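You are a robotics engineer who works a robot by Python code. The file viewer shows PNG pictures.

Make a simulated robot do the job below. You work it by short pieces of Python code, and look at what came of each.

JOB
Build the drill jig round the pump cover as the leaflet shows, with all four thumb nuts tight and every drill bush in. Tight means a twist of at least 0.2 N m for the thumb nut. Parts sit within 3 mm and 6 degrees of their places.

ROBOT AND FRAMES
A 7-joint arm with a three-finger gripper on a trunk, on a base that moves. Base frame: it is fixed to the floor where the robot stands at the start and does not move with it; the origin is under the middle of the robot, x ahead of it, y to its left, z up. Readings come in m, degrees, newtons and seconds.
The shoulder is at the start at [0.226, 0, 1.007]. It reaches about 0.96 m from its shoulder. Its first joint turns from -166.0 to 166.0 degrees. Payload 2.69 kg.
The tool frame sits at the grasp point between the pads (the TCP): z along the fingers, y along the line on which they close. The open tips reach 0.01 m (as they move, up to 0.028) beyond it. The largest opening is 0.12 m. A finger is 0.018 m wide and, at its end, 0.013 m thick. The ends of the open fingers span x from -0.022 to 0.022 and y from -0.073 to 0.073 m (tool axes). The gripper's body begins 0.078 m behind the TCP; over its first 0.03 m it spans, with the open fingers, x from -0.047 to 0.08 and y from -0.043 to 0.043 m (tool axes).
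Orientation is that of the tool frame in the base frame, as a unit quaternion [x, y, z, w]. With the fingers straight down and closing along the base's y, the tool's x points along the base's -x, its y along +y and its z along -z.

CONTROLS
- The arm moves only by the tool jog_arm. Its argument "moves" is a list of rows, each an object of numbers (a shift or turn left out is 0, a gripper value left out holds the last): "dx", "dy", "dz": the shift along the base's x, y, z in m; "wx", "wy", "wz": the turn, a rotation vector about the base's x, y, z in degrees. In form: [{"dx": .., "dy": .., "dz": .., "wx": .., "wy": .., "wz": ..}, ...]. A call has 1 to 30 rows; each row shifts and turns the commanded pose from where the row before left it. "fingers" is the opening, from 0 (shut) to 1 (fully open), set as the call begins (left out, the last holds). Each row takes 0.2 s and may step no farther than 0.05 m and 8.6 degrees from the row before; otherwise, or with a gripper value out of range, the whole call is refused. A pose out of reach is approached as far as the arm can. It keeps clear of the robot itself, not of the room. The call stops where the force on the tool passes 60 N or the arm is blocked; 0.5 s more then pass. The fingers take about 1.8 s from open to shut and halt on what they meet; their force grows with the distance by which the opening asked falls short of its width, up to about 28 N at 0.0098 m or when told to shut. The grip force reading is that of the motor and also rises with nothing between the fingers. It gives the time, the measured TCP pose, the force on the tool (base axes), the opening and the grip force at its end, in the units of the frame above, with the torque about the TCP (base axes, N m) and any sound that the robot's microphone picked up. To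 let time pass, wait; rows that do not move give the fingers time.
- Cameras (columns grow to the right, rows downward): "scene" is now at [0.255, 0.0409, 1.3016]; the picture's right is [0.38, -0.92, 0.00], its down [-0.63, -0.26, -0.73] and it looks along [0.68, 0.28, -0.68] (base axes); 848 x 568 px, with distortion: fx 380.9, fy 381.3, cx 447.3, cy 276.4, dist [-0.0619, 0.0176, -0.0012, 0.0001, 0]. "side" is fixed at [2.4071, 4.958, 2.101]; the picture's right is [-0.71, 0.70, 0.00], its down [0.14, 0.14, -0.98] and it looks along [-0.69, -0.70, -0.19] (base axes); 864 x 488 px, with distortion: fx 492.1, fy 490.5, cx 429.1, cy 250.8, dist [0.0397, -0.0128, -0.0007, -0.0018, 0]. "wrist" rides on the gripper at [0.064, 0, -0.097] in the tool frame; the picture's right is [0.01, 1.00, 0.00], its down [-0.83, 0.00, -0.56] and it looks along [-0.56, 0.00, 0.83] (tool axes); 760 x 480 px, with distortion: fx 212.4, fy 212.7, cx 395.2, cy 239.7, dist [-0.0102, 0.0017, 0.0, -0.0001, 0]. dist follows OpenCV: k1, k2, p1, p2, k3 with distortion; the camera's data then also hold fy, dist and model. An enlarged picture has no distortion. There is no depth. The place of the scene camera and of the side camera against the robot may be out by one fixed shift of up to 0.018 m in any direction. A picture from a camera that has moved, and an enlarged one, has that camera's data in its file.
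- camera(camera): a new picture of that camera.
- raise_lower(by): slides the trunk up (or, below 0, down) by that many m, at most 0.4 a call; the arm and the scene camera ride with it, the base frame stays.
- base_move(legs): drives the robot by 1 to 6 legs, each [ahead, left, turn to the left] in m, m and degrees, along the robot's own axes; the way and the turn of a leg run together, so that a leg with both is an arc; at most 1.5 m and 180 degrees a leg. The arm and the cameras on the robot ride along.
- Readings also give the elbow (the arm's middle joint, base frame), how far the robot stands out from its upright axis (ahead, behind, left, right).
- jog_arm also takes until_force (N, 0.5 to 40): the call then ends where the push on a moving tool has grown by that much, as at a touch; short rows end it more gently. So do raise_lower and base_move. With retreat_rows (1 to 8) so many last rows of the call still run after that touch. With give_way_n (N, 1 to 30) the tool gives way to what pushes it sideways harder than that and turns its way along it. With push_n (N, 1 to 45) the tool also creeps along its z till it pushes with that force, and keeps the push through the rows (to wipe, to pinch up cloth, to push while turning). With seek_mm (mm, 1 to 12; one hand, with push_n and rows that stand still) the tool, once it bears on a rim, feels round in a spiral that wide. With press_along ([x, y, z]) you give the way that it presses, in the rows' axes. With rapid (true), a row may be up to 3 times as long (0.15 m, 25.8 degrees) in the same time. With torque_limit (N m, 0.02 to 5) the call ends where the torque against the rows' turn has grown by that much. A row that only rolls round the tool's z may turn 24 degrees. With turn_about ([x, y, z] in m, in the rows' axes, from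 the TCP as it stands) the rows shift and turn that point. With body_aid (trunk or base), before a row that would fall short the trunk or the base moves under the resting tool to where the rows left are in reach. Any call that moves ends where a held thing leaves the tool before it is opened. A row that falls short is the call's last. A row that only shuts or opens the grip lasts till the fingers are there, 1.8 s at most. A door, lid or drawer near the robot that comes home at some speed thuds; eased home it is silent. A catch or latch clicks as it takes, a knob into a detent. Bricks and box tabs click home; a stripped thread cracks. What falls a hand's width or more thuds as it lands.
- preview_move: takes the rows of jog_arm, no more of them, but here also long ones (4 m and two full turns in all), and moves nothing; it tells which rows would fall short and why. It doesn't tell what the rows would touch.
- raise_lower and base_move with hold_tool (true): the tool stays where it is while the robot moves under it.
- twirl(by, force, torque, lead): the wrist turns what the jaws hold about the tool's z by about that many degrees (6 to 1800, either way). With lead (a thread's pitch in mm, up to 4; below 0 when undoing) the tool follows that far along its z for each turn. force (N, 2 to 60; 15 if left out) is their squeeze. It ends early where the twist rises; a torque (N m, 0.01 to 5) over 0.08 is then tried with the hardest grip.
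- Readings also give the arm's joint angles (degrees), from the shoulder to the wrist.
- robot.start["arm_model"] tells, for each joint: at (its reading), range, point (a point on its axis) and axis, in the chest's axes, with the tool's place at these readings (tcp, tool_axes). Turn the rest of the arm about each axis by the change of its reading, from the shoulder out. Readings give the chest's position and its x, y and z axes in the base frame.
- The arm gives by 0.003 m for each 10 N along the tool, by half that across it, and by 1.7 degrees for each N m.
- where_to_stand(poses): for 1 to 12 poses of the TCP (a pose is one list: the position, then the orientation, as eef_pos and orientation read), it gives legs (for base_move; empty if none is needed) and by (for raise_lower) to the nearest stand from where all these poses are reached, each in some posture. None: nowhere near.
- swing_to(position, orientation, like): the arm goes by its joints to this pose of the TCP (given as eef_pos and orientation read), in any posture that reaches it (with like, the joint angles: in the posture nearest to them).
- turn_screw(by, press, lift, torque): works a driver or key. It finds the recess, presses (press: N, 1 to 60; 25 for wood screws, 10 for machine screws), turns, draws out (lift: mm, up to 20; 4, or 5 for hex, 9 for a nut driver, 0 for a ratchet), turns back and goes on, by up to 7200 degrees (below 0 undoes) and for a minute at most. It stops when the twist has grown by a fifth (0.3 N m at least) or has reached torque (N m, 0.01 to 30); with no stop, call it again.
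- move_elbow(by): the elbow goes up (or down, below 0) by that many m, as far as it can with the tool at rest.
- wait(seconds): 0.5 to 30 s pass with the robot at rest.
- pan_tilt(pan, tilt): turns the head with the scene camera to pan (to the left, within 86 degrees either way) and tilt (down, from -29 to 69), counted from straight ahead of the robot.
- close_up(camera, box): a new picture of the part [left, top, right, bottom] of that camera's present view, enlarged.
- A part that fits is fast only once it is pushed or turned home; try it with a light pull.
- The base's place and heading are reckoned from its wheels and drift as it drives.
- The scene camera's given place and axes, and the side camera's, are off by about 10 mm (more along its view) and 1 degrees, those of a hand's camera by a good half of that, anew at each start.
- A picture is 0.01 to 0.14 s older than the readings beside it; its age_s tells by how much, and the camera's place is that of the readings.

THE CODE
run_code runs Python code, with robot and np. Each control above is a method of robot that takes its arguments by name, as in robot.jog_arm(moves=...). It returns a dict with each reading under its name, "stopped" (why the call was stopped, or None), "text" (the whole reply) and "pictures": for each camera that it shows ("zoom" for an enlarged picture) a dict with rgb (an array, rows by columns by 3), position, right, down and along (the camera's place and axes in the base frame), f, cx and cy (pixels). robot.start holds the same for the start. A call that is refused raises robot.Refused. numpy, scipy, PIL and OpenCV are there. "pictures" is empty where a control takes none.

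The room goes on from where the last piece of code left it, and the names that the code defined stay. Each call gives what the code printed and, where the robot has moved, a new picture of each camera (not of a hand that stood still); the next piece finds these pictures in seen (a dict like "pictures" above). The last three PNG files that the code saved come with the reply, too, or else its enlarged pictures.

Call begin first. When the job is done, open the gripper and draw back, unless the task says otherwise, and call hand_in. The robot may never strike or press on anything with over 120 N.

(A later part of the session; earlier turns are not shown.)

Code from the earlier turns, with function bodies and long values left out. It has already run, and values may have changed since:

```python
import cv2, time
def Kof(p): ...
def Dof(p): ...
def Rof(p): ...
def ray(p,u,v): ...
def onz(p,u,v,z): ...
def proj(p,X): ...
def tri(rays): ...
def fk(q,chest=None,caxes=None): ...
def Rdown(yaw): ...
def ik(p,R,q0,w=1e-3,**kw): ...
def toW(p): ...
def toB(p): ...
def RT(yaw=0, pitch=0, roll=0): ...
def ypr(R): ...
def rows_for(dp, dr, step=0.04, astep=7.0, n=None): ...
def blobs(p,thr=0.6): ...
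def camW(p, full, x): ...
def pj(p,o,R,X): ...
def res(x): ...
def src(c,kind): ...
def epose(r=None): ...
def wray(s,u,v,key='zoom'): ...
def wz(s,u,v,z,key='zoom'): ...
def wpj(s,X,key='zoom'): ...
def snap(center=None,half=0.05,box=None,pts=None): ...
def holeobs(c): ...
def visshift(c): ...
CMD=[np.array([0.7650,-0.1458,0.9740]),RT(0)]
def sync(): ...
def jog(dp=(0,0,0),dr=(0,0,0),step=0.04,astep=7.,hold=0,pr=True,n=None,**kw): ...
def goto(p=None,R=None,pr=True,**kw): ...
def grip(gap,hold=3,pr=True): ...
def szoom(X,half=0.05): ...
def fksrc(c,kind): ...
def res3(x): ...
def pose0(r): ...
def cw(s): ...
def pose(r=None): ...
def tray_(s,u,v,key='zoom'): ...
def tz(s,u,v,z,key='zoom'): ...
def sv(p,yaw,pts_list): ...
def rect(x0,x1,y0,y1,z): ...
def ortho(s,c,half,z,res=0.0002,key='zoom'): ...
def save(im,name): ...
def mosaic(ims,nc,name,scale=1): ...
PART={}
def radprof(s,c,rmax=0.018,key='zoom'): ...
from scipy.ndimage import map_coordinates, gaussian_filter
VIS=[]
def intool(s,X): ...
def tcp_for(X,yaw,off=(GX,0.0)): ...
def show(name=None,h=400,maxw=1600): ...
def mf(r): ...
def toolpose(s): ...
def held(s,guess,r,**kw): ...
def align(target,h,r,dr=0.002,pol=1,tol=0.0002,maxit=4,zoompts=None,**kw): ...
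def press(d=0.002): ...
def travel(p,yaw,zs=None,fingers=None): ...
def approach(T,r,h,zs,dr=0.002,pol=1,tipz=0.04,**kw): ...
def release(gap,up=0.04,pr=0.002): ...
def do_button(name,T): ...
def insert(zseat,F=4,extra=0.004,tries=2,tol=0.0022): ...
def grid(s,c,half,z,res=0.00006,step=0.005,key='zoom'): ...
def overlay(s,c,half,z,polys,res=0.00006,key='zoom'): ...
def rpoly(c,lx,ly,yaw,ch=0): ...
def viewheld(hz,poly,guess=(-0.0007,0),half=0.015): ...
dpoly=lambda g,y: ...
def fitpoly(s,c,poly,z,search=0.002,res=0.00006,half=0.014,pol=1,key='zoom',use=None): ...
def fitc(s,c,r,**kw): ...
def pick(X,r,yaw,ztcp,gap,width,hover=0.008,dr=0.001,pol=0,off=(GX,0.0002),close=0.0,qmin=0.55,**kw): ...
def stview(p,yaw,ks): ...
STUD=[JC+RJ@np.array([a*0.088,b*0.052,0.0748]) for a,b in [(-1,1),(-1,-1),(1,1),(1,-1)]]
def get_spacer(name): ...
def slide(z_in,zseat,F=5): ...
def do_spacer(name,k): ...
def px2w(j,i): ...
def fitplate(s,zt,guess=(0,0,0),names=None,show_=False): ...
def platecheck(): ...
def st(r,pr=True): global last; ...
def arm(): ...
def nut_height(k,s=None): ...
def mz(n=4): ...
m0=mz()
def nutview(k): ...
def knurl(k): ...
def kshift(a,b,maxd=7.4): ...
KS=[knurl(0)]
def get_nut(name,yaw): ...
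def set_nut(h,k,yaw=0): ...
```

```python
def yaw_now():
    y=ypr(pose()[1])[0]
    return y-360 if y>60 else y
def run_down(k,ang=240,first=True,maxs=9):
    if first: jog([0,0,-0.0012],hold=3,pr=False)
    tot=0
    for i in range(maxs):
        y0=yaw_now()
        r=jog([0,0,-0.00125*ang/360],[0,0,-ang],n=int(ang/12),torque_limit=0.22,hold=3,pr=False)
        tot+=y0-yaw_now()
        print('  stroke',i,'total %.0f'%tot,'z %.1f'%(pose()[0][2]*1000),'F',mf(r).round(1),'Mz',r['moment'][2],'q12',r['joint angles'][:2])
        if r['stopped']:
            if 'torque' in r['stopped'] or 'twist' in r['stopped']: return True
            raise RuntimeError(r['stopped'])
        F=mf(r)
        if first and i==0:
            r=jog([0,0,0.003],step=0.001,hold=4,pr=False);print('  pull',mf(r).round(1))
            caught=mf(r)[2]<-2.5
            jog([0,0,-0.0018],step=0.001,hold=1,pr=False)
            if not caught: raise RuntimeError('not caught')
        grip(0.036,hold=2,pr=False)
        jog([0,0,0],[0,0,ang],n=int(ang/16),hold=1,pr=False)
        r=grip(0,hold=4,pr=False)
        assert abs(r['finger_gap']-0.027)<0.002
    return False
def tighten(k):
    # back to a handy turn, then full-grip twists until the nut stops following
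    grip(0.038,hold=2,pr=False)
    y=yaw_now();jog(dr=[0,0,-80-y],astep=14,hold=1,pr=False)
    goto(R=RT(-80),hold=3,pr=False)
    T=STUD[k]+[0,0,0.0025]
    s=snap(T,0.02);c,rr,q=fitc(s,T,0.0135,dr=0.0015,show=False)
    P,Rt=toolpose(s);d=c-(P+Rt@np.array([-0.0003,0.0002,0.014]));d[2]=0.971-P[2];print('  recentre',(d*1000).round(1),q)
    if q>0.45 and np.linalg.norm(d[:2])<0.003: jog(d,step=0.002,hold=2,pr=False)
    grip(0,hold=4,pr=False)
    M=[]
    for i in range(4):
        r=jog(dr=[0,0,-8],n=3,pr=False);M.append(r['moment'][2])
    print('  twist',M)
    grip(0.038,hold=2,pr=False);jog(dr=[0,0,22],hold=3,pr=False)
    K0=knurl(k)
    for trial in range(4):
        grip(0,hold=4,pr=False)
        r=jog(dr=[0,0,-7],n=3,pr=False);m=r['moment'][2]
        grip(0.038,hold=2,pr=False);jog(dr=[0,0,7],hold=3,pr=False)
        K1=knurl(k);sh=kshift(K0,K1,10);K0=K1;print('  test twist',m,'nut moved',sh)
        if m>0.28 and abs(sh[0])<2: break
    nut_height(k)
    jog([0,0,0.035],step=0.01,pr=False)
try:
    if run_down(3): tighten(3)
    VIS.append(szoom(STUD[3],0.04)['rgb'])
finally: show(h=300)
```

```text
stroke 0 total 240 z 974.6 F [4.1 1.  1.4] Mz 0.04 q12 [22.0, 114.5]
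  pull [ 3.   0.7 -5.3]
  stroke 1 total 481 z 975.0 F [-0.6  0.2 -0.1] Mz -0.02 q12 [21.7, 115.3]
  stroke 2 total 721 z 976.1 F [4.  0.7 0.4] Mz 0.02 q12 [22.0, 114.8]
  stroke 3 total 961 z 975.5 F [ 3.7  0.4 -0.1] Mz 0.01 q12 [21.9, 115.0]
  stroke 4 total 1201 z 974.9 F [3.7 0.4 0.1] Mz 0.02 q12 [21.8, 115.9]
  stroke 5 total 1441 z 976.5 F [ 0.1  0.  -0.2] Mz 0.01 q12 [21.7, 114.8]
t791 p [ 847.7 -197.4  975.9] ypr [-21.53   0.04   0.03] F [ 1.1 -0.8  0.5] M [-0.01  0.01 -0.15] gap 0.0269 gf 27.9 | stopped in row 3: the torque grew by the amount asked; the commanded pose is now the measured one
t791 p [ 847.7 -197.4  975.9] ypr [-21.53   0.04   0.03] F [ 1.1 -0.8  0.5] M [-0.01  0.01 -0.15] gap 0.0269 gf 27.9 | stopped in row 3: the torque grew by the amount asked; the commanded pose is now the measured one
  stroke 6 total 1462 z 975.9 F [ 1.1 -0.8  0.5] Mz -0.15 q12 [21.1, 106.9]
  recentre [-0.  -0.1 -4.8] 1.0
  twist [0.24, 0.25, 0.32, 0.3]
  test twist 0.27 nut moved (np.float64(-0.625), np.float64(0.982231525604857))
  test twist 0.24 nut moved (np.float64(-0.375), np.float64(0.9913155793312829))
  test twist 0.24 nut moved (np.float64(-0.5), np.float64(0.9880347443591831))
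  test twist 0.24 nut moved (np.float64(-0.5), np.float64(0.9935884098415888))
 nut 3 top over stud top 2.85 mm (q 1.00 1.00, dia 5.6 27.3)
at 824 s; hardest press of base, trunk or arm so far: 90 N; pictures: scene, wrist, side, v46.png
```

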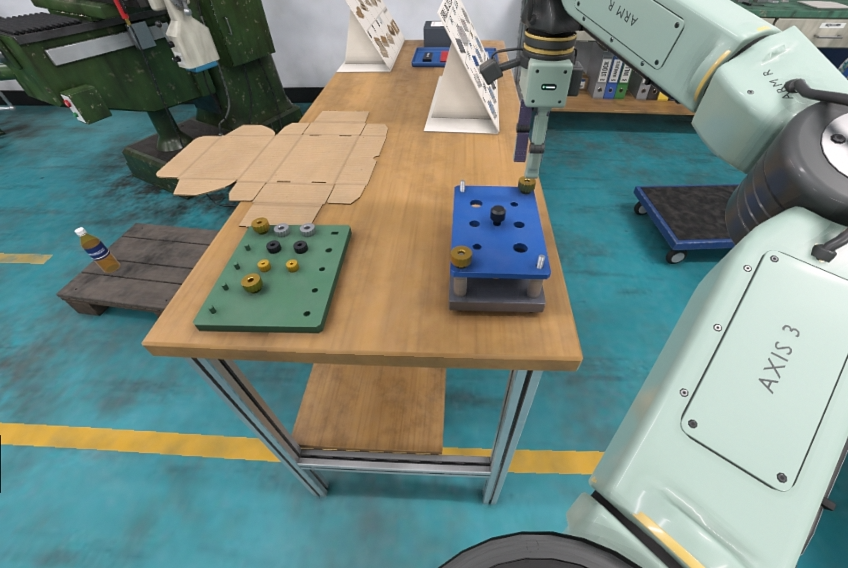

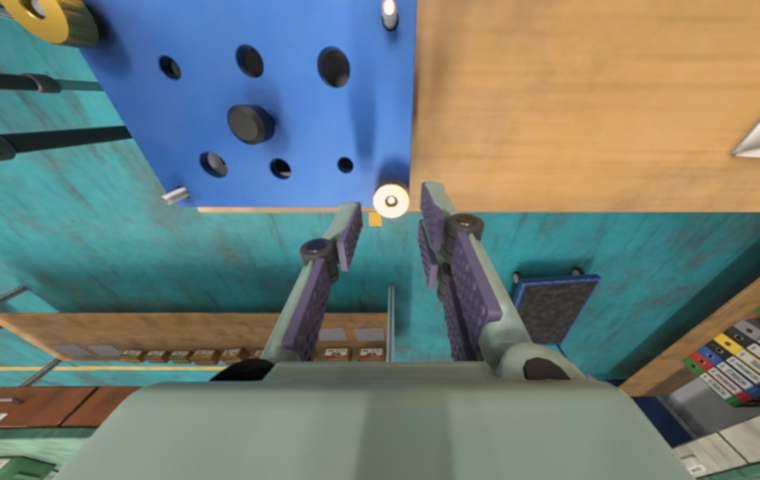

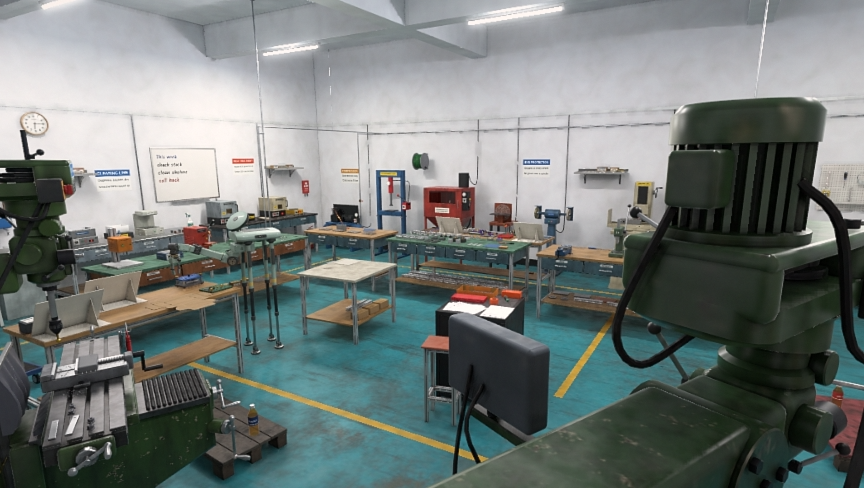

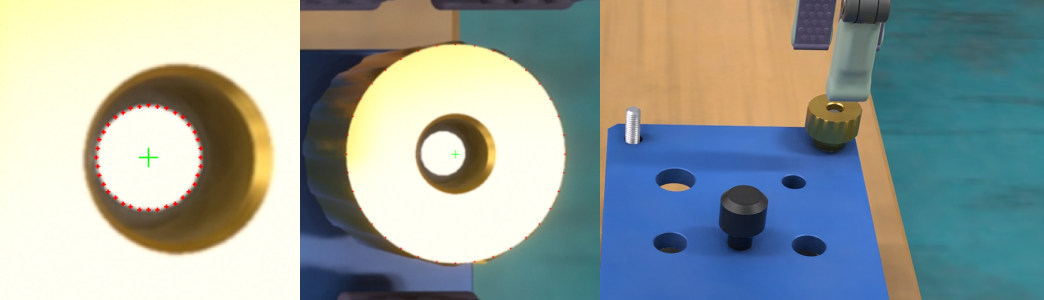

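```python
try:
    h=get_nut('nut3',-90);arm()
    ok=set_nut(h,1)
    print(robot.preview_move(moves=[{'wz':-12.}]*20)['text'])
    VIS.append(szoom(STUD[1],0.04)['rgb'])
finally: show(h=260)
```

```text
pick [677.  215.8 886.6] dia 27.2 q 0.68 d [-1.62 -1.8 ]
t830 p [677.1 216.6 901.3] ypr [-89.37   0.05  -0.11] F [ 0.1 -0.2  0.9] M [-0.01  0.    0.  ] gap 0.0356 gf 0.1 | mean force: [-0.44, 0.11, 0.35]
t832 p [677.1 216.6 901.3] ypr [-89.37   0.05  -0.11] F [ 0.1 -0.3  0.3] M [-0.01 -0.01 -0.01] gap 0.0269 gf 27.4 | mean force: [-0.26, 0.0, 0.04]
 held [-1.05  0.05 14.74] dia 27.1 q 0.83
 held outer [-1.0589 -0.0052 14.7354] 27.134726256636075 0.8166666666666667
  q [-17.4, 109.6, -86.3, 91.3, -70.2, 93.1, -5.8] elbow [0.6276, 0.0085, 1.1317] turn [180.0, -170.0] trunk [-0.583, 0.03]
 align [ 672.3 -197.9  954.2] dia 5.5 q 0.91 d [ 0.82 -1.17]
 align [ 671.8 -198.3  954.2] dia 5.5 q 0.95 d [-0.61 -0.56]
t847 p [ 671.1 -198.7  976.4] ypr [0.34 0.06 0.1 ] F [-0.2  1.4 -0.3] M [-0.03  0.02 -0.02] gap 0.0269 gf 28.4 | stopped in row 22: the force on the tool changed by as much as was asked; the commanded pose now lies on the row's line, as far along as the tool got
 insert z 976.4 want 977.2 True
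  q [44.8, 104.9, -67.3, 113.3, -66.6, 103.9, -131.0] elbow [0.5149, -0.3297, 1.1076] turn [310.0, -40.0] trunk [-0.583, 0.03]
every row is in reach
at 847 s; hardest press of base, trunk or arm so far: 90 N; pictures: scene, wrist, side, v47.png
```

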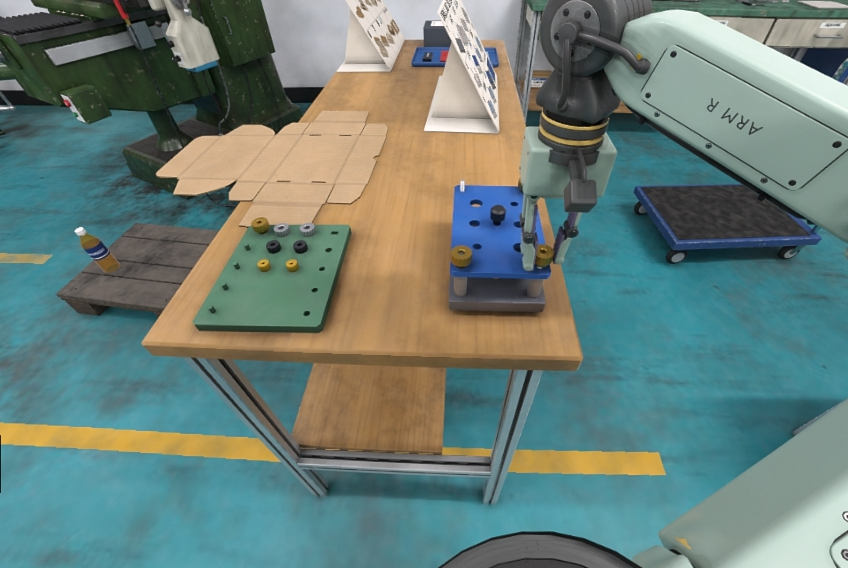

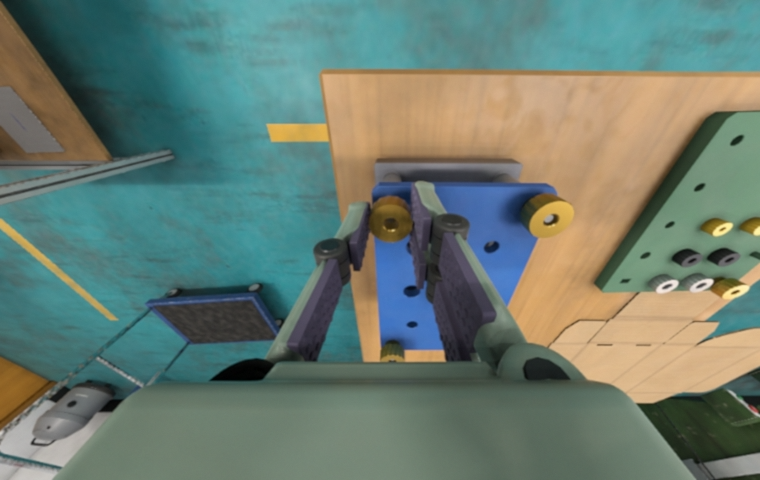

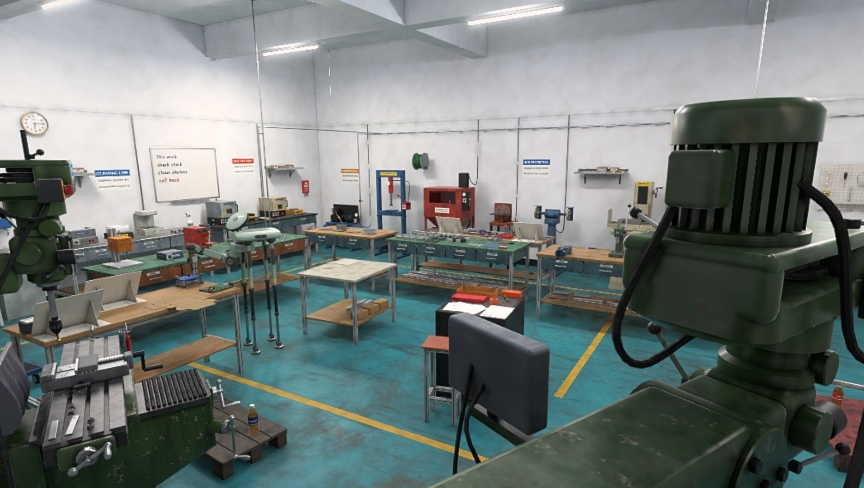

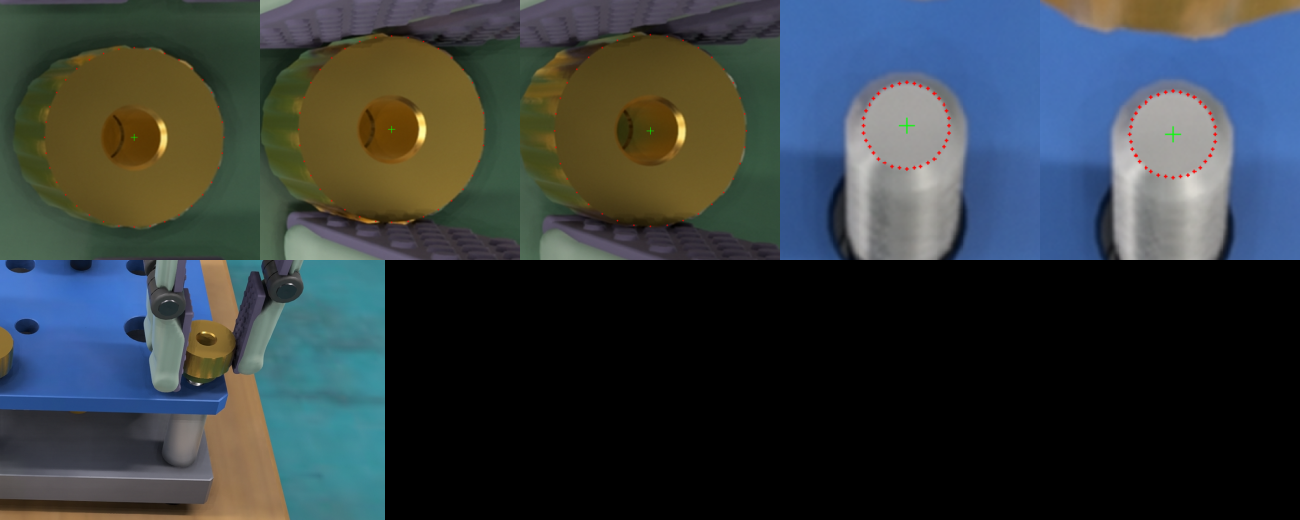

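```python
try:
    if run_down(1,ang=204,maxs=10): tighten(1)
    VIS.append(szoom(STUD[1],0.04)['rgb'])
finally: show(h=300)
```

```text
stroke 0 total 204 z 976.3 F [ 4.6  0.2 -0. ] Mz 0.03 q12 [48.4, 113.6]
  pull [ 2.7  3.5 -7.2]
  stroke 1 total 409 z 976.1 F [6.2 1.1 0.3] Mz -0.04 q12 [48.0, 112.4]
  stroke 2 total 613 z 976.1 F [5.4 1.2 0.1] Mz 0.02 q12 [47.8, 112.0]
  stroke 3 total 818 z 976.2 F [5.4 3.2 0.1] Mz 0.02 q12 [47.7, 111.6]
  stroke 4 total 1022 z 975.8 F [5.4 2.8 0.1] Mz 0.0 q12 [48.2, 112.9]
  stroke 5 total 1226 z 976.4 F [ 5.9  0.2 -0.3] Mz 0.0 q12 [47.9, 112.3]
  stroke 6 total 1431 z 975.6 F [5.6 1.9 0.1] Mz 0.04 q12 [48.3, 113.2]
t924 p [ 671.  -198.4  975.4] ypr [-84.73   0.16  -0.11] F [-0.5  0.5  0.7] M [ 0.    0.02 -0.1 ] gap 0.0271 gf 28.1 | stopped in row 8: the torque grew by the amount asked; the commanded pose is now the measured one
t924 p [ 671.  -198.4  975.4] ypr [-84.73   0.16  -0.11] F [-0.5  0.5  0.7] M [ 0.    0.02 -0.1 ] gap 0.0271 gf 28.1 | stopped in row 8: the torque grew by the amount asked; the commanded pose is now the measured one
  stroke 7 total 1516 z 975.4 F [-0.5  0.5  0.7] Mz -0.1 q12 [47.8, 112.3]
  recentre [ 0. -0. -5.] 1.0
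  twist [0.24, 0.3, 0.19, 0.3]
  test twist 0.28 nut moved (np.float64(-0.5), np.float64(0.9733495522581629))
  test twist 0.26 nut moved (np.float64(-0.375), np.float64(0.9762607143570192))
  test twist 0.23 nut moved (np.float64(-0.5), np.float64(0.9921869937636892))
  test twist 0.23 nut moved (np.float64(-0.375), np.float64(0.9939849375417812))
 nut 1 top over stud top 2.75 mm (q 1.00 1.00, dia 5.6 27.3)
at 955 s; hardest press of base, trunk or arm so far: 90 N; pictures: scene, wrist, side, v48.png
```

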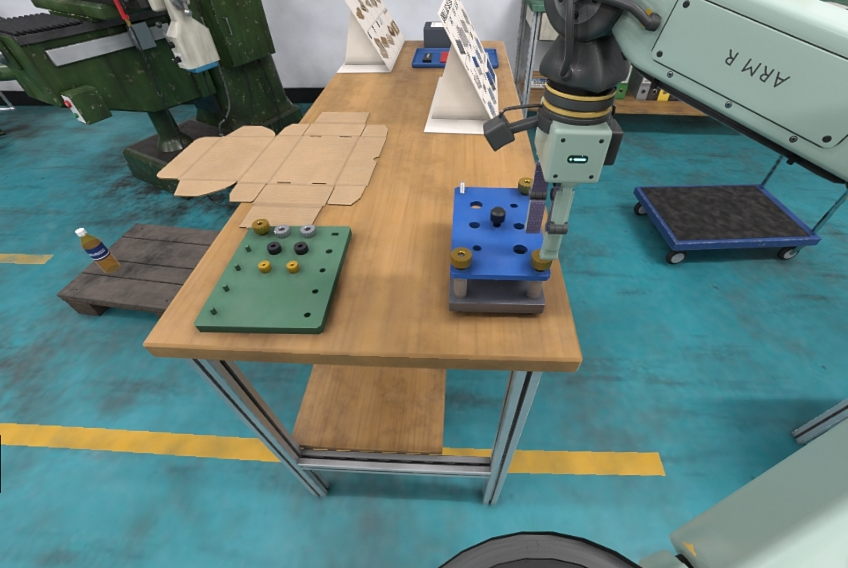

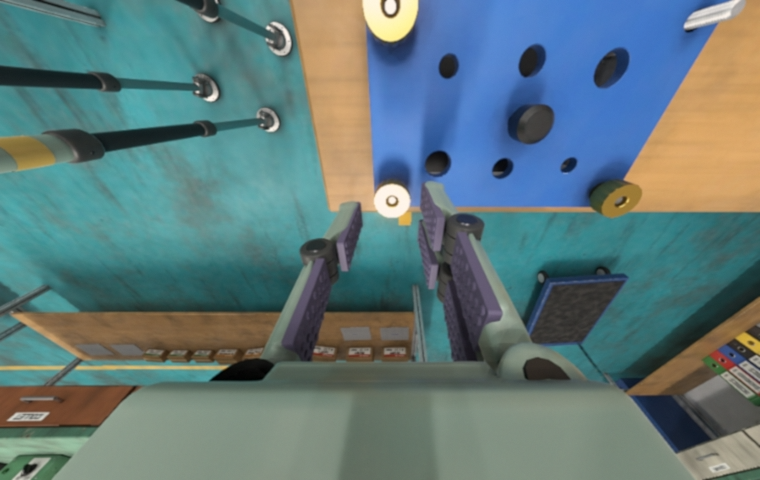

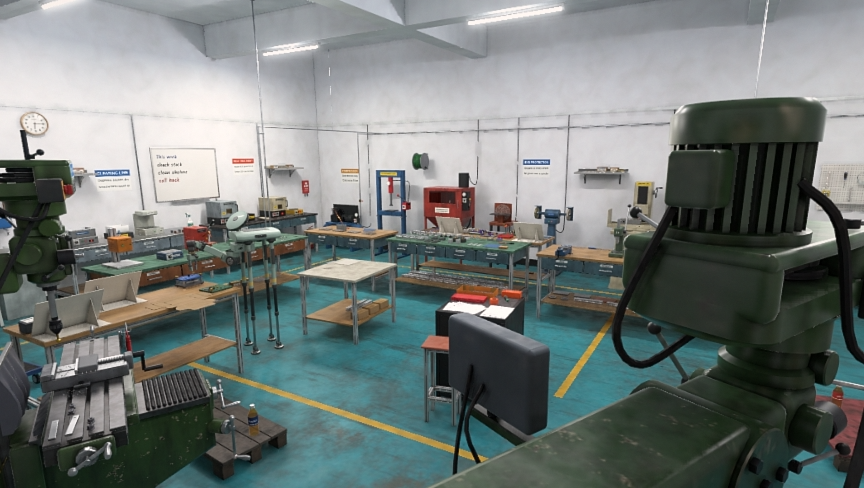

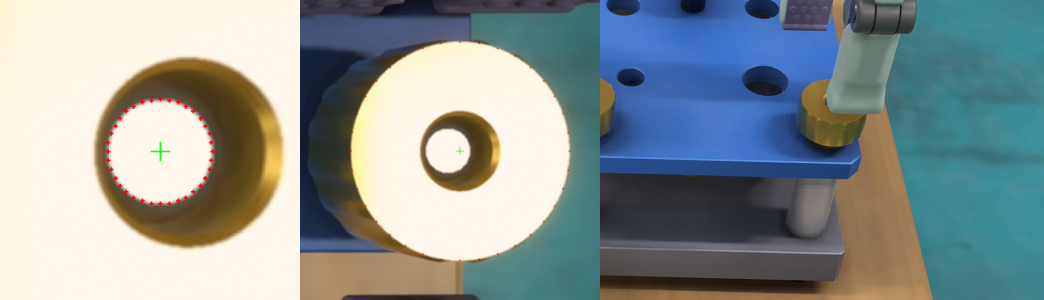

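```python
for n in PART: PART[n]=PART[n]+np.array([-0.001,-0.0005,0])
st(robot.wait(seconds=0.5));sync()
print(robot.preview_move(moves=rows_for(np.array([0.8147,0.2575,1.015])-CMD[0],[0,0,-5])+rows_for([0,0,-0.115],[0,0,0]))['text'])
try:
    h=get_nut('nut4',-90);arm()
    ok=set_nut(h,2)
    VIS.append(szoom(STUD[2],0.04)['rgb'])
finally: show(h=260)
```

```text
t955 p [ 671.5 -197.8 1005.7] ypr [-89.72   0.04   0.07] F [-0.1 -0.3 -1. ] M [ 0.02  0.01 -0.01] gap 0.0378 gf 0.0 | mean force: [-0.29, 0.01, -0.25]
every row is in reach
 pick [814.4 256.8 886.6] dia 27.2 q 1.00 d [-2.47  0.63]
t962 p [813.6 257.7 901.7] ypr [-89.89  -0.07   0.11] F [ 1.4 -0.1  0.8] M [ 0.01 -0.01 -0.02] gap 0.036 gf 0.1 | mean force: [0.13, 0.04, -0.24]
t964 p [813.6 257.7 901.7] ypr [-89.89  -0.07   0.11] F [-0.9  0.6  0.3] M [-0.01 -0.01  0.02] gap 0.0271 gf 28.0 | mean force: [-0.2, -0.21, 0.08]
 held [-0.73  0.34 15.12] dia 27.2 q 1.00
 held outer [-0.7323  0.3487 15.1224] 27.186865383586582 0.95
  q [-35.0, 106.8, -95.4, 50.0, -73.8, 96.7, -30.0] elbow [0.6019, 0.1121, 1.1107] turn [210.0, -140.0] trunk [-0.585, 0.028]
 align [847.6 -93.1 954.2] dia 6.3 q 0.58 d [-0.3   1.03]
 align [847.9 -93.8 954.2] dia 6.3 q 0.60 d [-0.11 -0.2 ]
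t978 p [846.6 -93.6 976.6] ypr [-0.02  0.01 -0.1 ] F [-0.9  0.3 -1.5] M [0.05 0.01 0.03] gap 0.0271 gf 27.7 | stopped in row 21: the force on the tool changed by as much as was asked; the commanded pose now lies on the row's line, as far along as the tool got
 insert z 976.6 want 977.2 True
  q [11.3, 106.0, -78.7, 76.1, -76.8, 104.5, -137.0] elbow [0.6253, -0.1609, 1.1129] turn [310.0, -30.0] trunk [-0.585, 0.028]
at 978 s; hardest press of base, trunk or arm so far: 90 N; pictures: scene, wrist, side, v49.png
```

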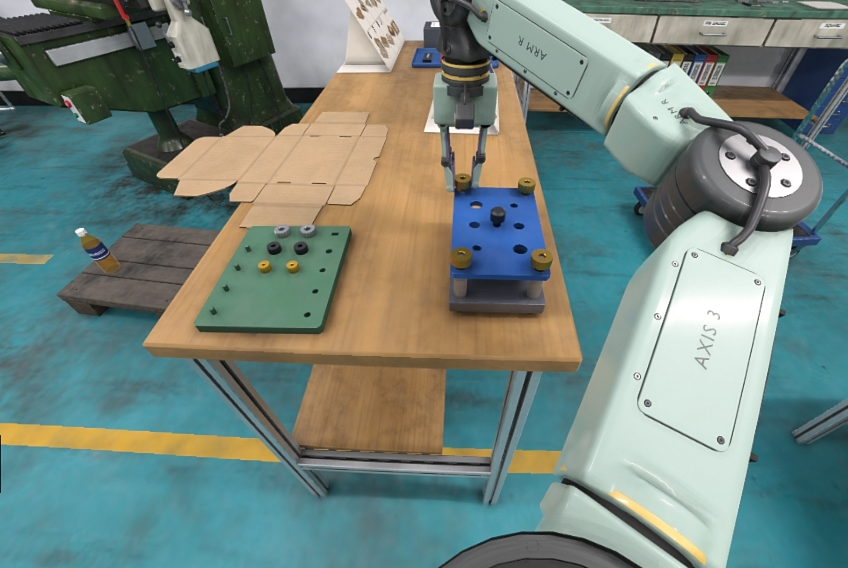

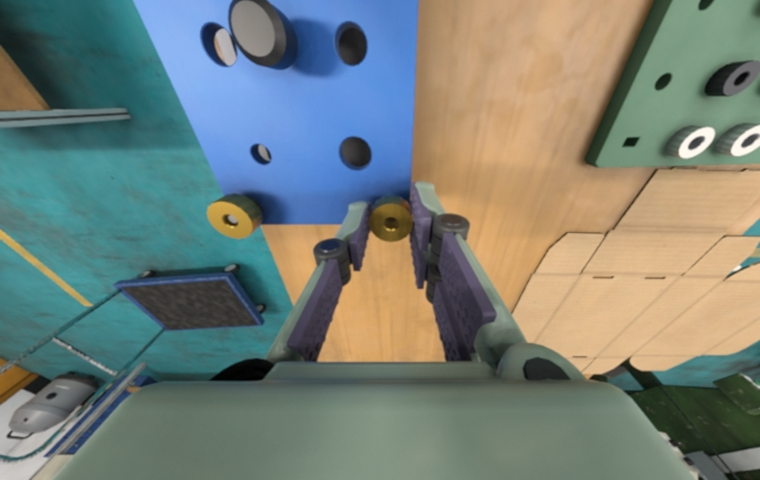

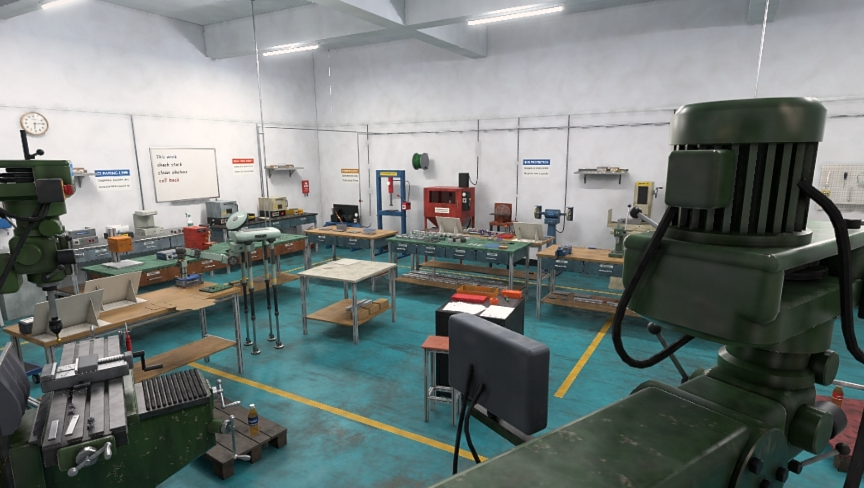

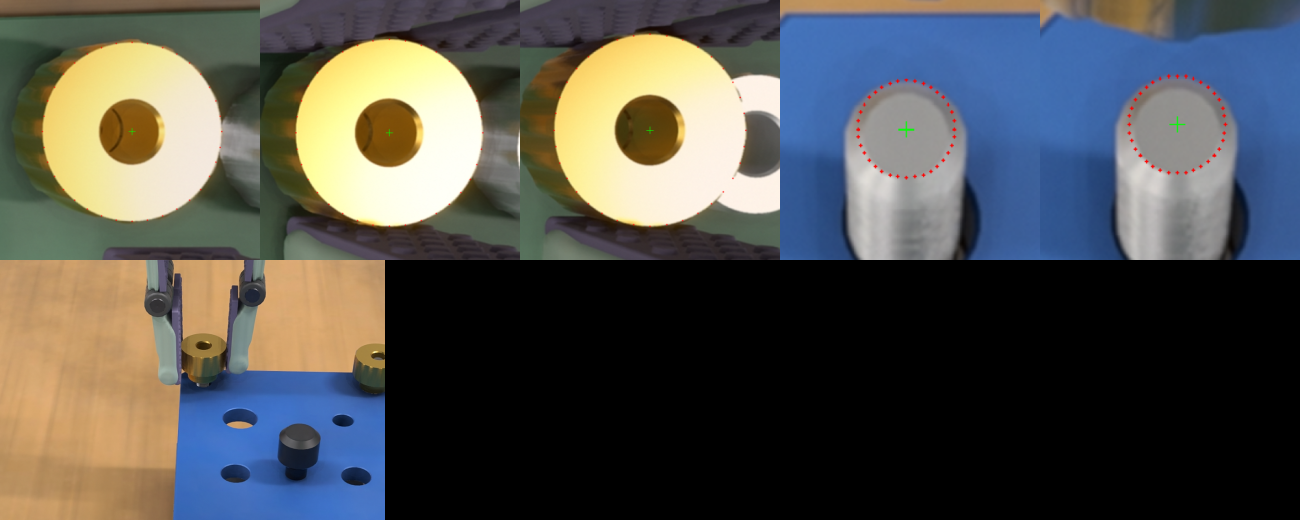

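```python
try:
    if run_down(2): tighten(2)
    VIS.append(szoom(STUD[2],0.04)['rgb'])
finally: show(h=300)
```

```text
stroke 0 total 240 z 976.1 F [0.7 0.1 0.5] Mz 0.02 q12 [12.2, 114.5]
  pull [-1.1  0.4 -5.3]
  stroke 1 total 480 z 974.4 F [-0.6  0.8 -0.1] Mz 0.01 q12 [12.1, 115.0]
  stroke 2 total 720 z 976.3 F [0.6 2.2 0.1] Mz 0.0 q12 [12.3, 114.4]
  stroke 3 total 960 z 975.6 F [-0.3  2.9 -0.3] Mz 0.03 q12 [12.2, 114.5]
  stroke 4 total 1200 z 975.9 F [-0.4 -0.3  0.2] Mz -0.03 q12 [12.1, 115.5]
  stroke 5 total 1440 z 975.6 F [ 0.2  2.8 -0.1] Mz 0.06 q12 [12.1, 114.1]
t1051 p [847.1 -93.9 977. ] ypr [-67.    -0.08  -0.15] F [-0.7  0.9 -0.4] M [ 0.02  0.01 -0.15] gap 0.0268 gf 27.8 | stopped in row 7: the torque grew by the amount asked; the commanded pose is now the measured one
t1051 p [847.1 -93.9 977. ] ypr [-67.    -0.08  -0.15] F [-0.7  0.9 -0.4] M [ 0.02  0.01 -0.15] gap 0.0268 gf 27.8 | stopped in row 7: the torque grew by the amount asked; the commanded pose is now the measured one
  stroke 6 total 1508 z 977.0 F [-0.7  0.9 -0.4] Mz -0.15 q12 [11.7, 109.1]
  recentre [-0.2 -0.4 -5.8] 1.0
  twist [0.29, 0.28, 0.29, 0.27]
  test twist 0.22 nut moved (np.float64(-0.5), np.float64(0.9794847839357131))
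  test twist 0.26 nut moved (np.float64(-0.375), np.float64(0.9870980139419274))
  test twist 0.25 nut moved (np.float64(-0.375), np.float64(0.9817113693205799))
  test twist 0.24 nut moved (np.float64(-0.375), np.float64(0.9815939173296898))
 nut 2 top over stud top 2.79 mm (q 1.00 1.00, dia 5.6 27.5)
at 1081 s; hardest press of base, trunk or arm so far: 90 N; pictures: scene, wrist, side, v50.png
```

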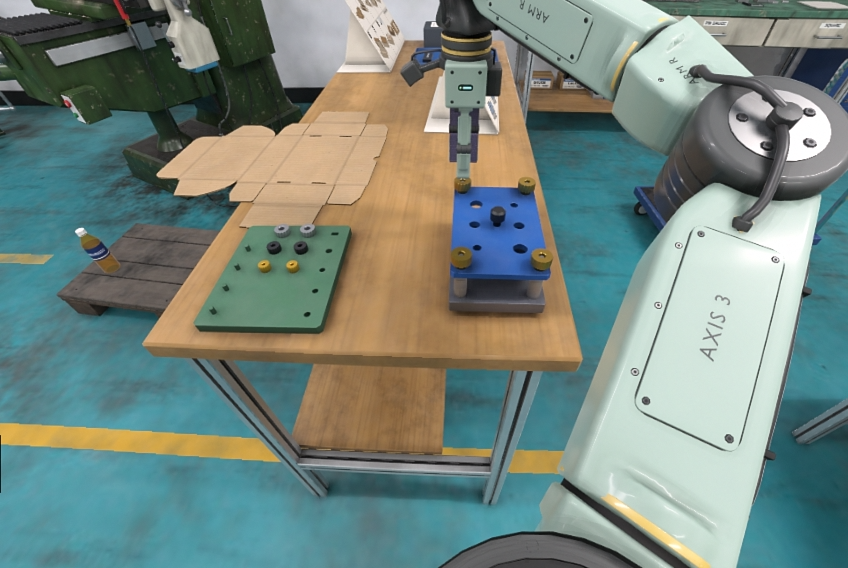

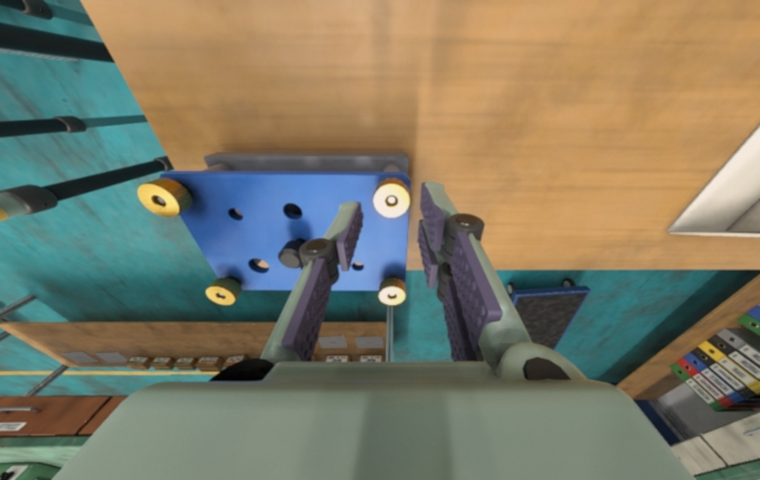

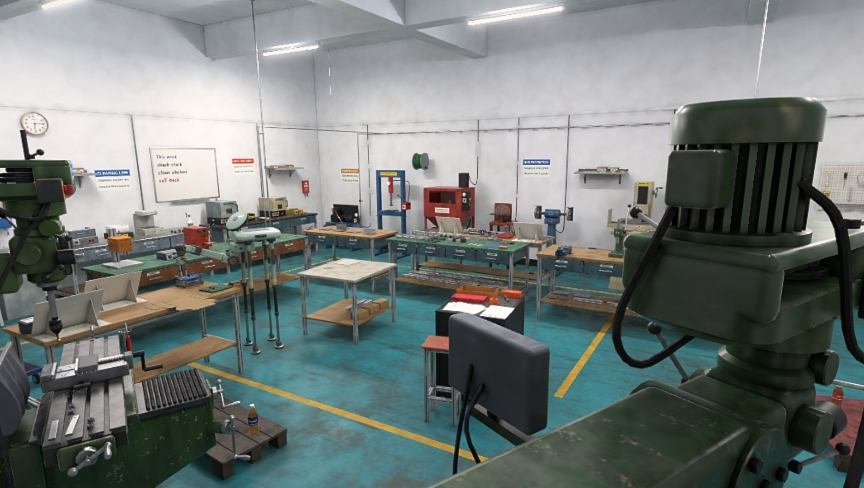

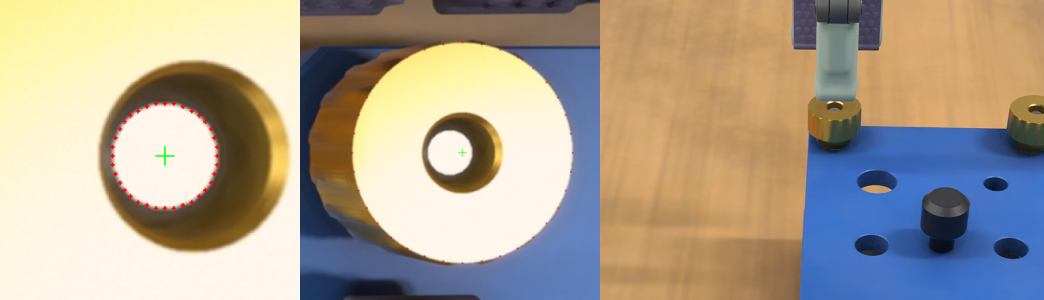

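```python
def final_pass(k):
    T=STUD[k]+[0,0,0.0028]
    travel(tcp_for(T,-60,(-0.0003,0.0002)),-60,zs=1.005,fingers=0.038)
    goto([CMD[0][0],CMD[0][1],0.992],hold=3,pr=False)
    s=snap(T,0.02);c,rr,q=fitc(s,T,0.0135,dr=0.002,show=False)
    P,Rt=toolpose(s);d=c-(P+Rt@np.array([-0.0003,0.0002,0.03]));d[2]=0.9708-P[2]
    assert q>0.45 and np.linalg.norm(d[:2])<0.0035,(q,d)
    r=jog(d,step=0.004,until_force=5,hold=2,pr=False);assert not r['stopped']
    r=grip(0,hold=4,pr=False);assert abs(r['finger_gap']-0.027)<0.002
    M=[]
    for i in range(3):
        r=jog(dr=[0,0,-15],n=4,pr=False);M.append(r['moment'][2])
    grip(0.038,hold=2,pr=False);jog(dr=[0,0,15],hold=3,pr=False)
    K0=knurl(k);y0=yaw_now()
    grip(0,hold=4,pr=False)
    r=robot.jog_arm(moves=[{'wz':-2.}]*5,torque_limit=0.3);st(r,False);sync();hit=r['stopped']
    grip(0.038,hold=2,pr=False);jog(dr=[0,0,y0-yaw_now()],hold=3,pr=False)
    K1=knurl(k)
    print('nut',k,'twists',M,'| 0.3 test:',hit,'| nut moved',kshift(K0,K1,10))
    jog([0,0,0.035],step=0.01,pr=False)
for k in (0,3,1,2): final_pass(k)
```

```text
nut 0 twists [0.39, 0.14, 0.26] | 0.3 test: None | nut moved (np.float64(-0.875), np.float64(0.9878266616693242))
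nut 3 twists [0.27, 0.26, 0.31] | 0.3 test: None | nut moved (np.float64(-1.25), np.float64(0.9788571187072267))
nut 1 twists [0.28, 0.34, 0.21] | 0.3 test: None | nut moved (np.float64(-1.25), np.float64(0.6596929448498831))
nut 2 twists [0.24, 0.2, 0.28] | 0.3 test: None | nut moved (np.float64(-0.75), np.float64(0.9643530798029311))
at 1158 s; hardest press of base, trunk or arm so far: 90 N; pictures: scene, wrist, side, 1186_zoom.png, 1195_zoom.png, 1201_zoom.png
```

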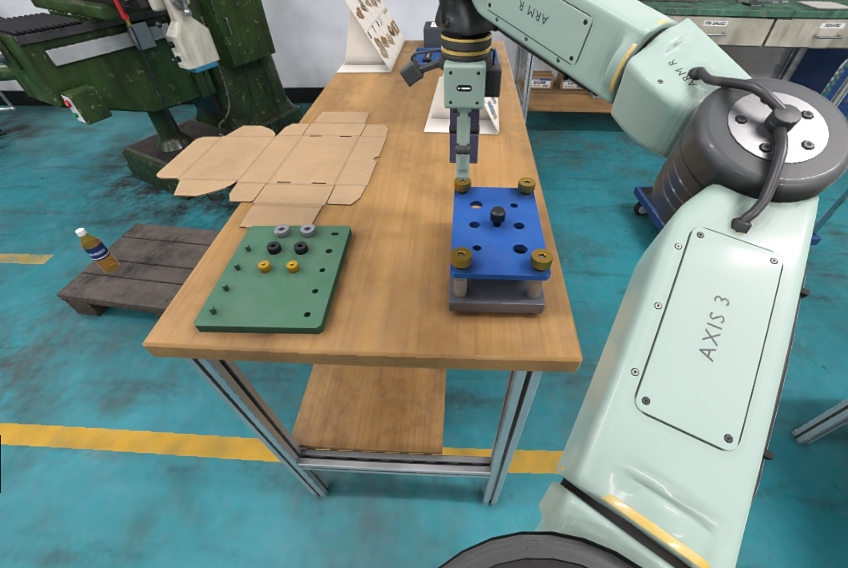

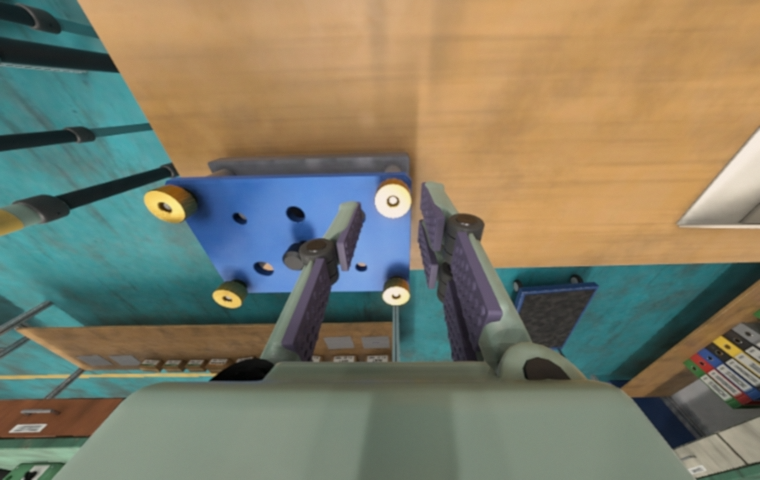

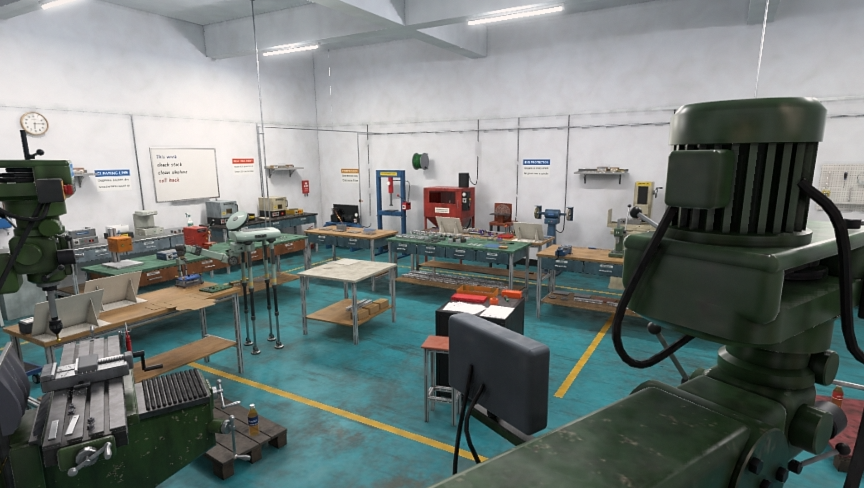

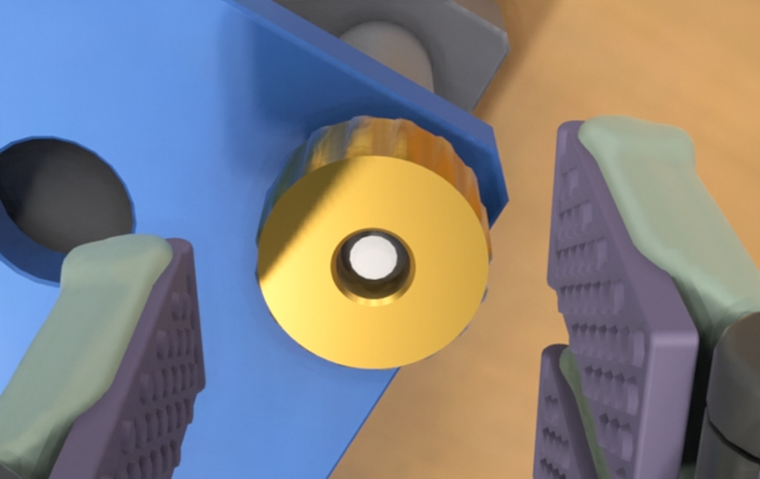

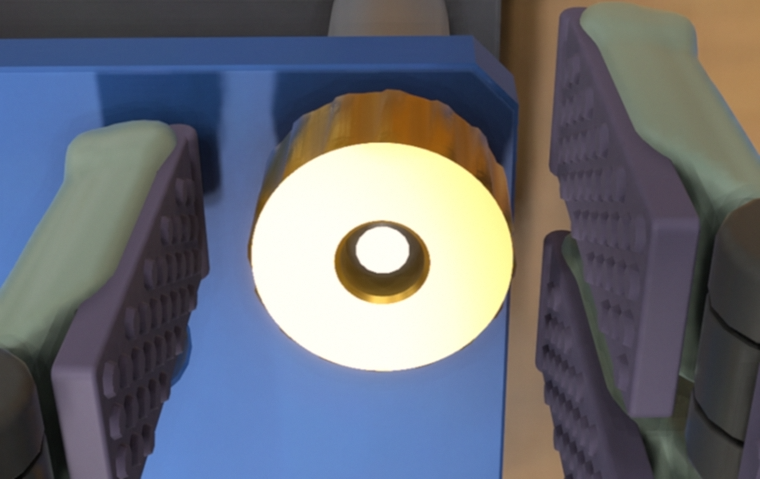

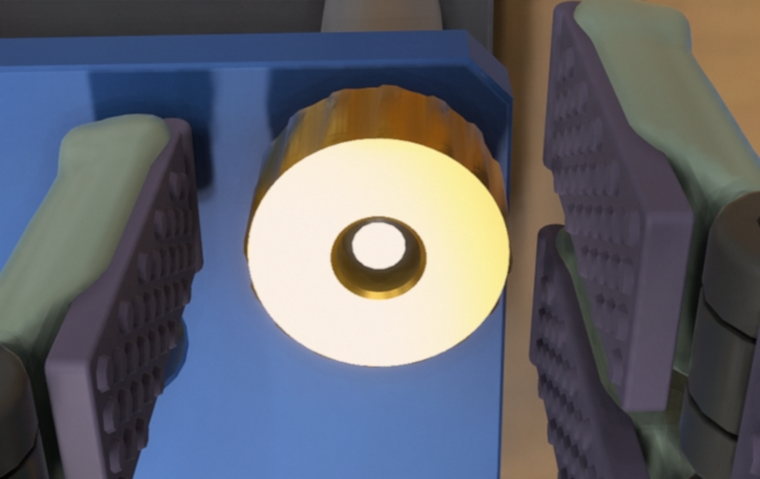

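```python
k=2
r=jog([0,0,-0.035],step=0.004,until_force=5,hold=2);assert not r['stopped']
def trial(gap,deg,calls,n):
    K0=knurl(k);y0=yaw_now()
    r=grip(gap,hold=5,pr=False);gf=r['grip_force'];t0=r['t'];M=[]
    for i in range(calls):
        r=jog(dr=[0,0,-deg/calls],n=n,pr=False);M.append(r['moment'][2])
    t1=r['t']
    grip(0.038,hold=2,pr=False);jog(dr=[0,0,deg],hold=3,pr=False)
    K1=knurl(k);print('grip',gf,'time %.1f'%(t1-t0),'M',M,'mean %.2f'%np.mean(M),'nut',kshift(K0,K1,10))
trial(0.0,0.001,1,1)
trial(0.0235,22.5,6,2)
trial(0.021,22.5,6,2)
trial(0.0,22.5,6,2)
trial(0.0,22.5,6,2)
```

```text
t1161 p [846.  -93.2 969.6] ypr [-91.23  -0.07  -0.01] F [-0.3  0.9 -0.9] M [-0.01 -0.01  0.  ] gap 0.0379 gf 0.1 | mean force: [-0.15, -0.29, -0.06]
grip 27.8 time 0.3 M [0.03] mean 0.03 nut (np.float64(0.125), np.float64(0.9876435549303187))
grip 9.0 time 3.8 M [0.07, 0.13, 0.15, 0.11, 0.01, 0.1] mean 0.09 nut (np.float64(-0.125), np.float64(0.9927015346368532))
grip 16.7 time 4.2 M [0.17, 0.11, 0.18, 0.11, 0.11, 0.12] mean 0.13 nut (np.float64(-0.875), np.float64(0.9736900779874161))
grip 28.1 time 3.9 M [0.25, 0.23, 0.28, 0.36, 0.39, 0.42] mean 0.32 nut (np.float64(-6.5), np.float64(0.7157323712261376))
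grip 28.0 time 3.9 M [0.26, 0.24, 0.28, 0.18, 0.3, 0.3] mean 0.26 nut (np.float64(-1.875), np.float64(0.9642234090285912))
at 1199 s; hardest press of base, trunk or arm so far: 90 N; pictures: scene, wrist, side, 1251_zoom.png, 1253_zoom.png, 1264_zoom.png
```

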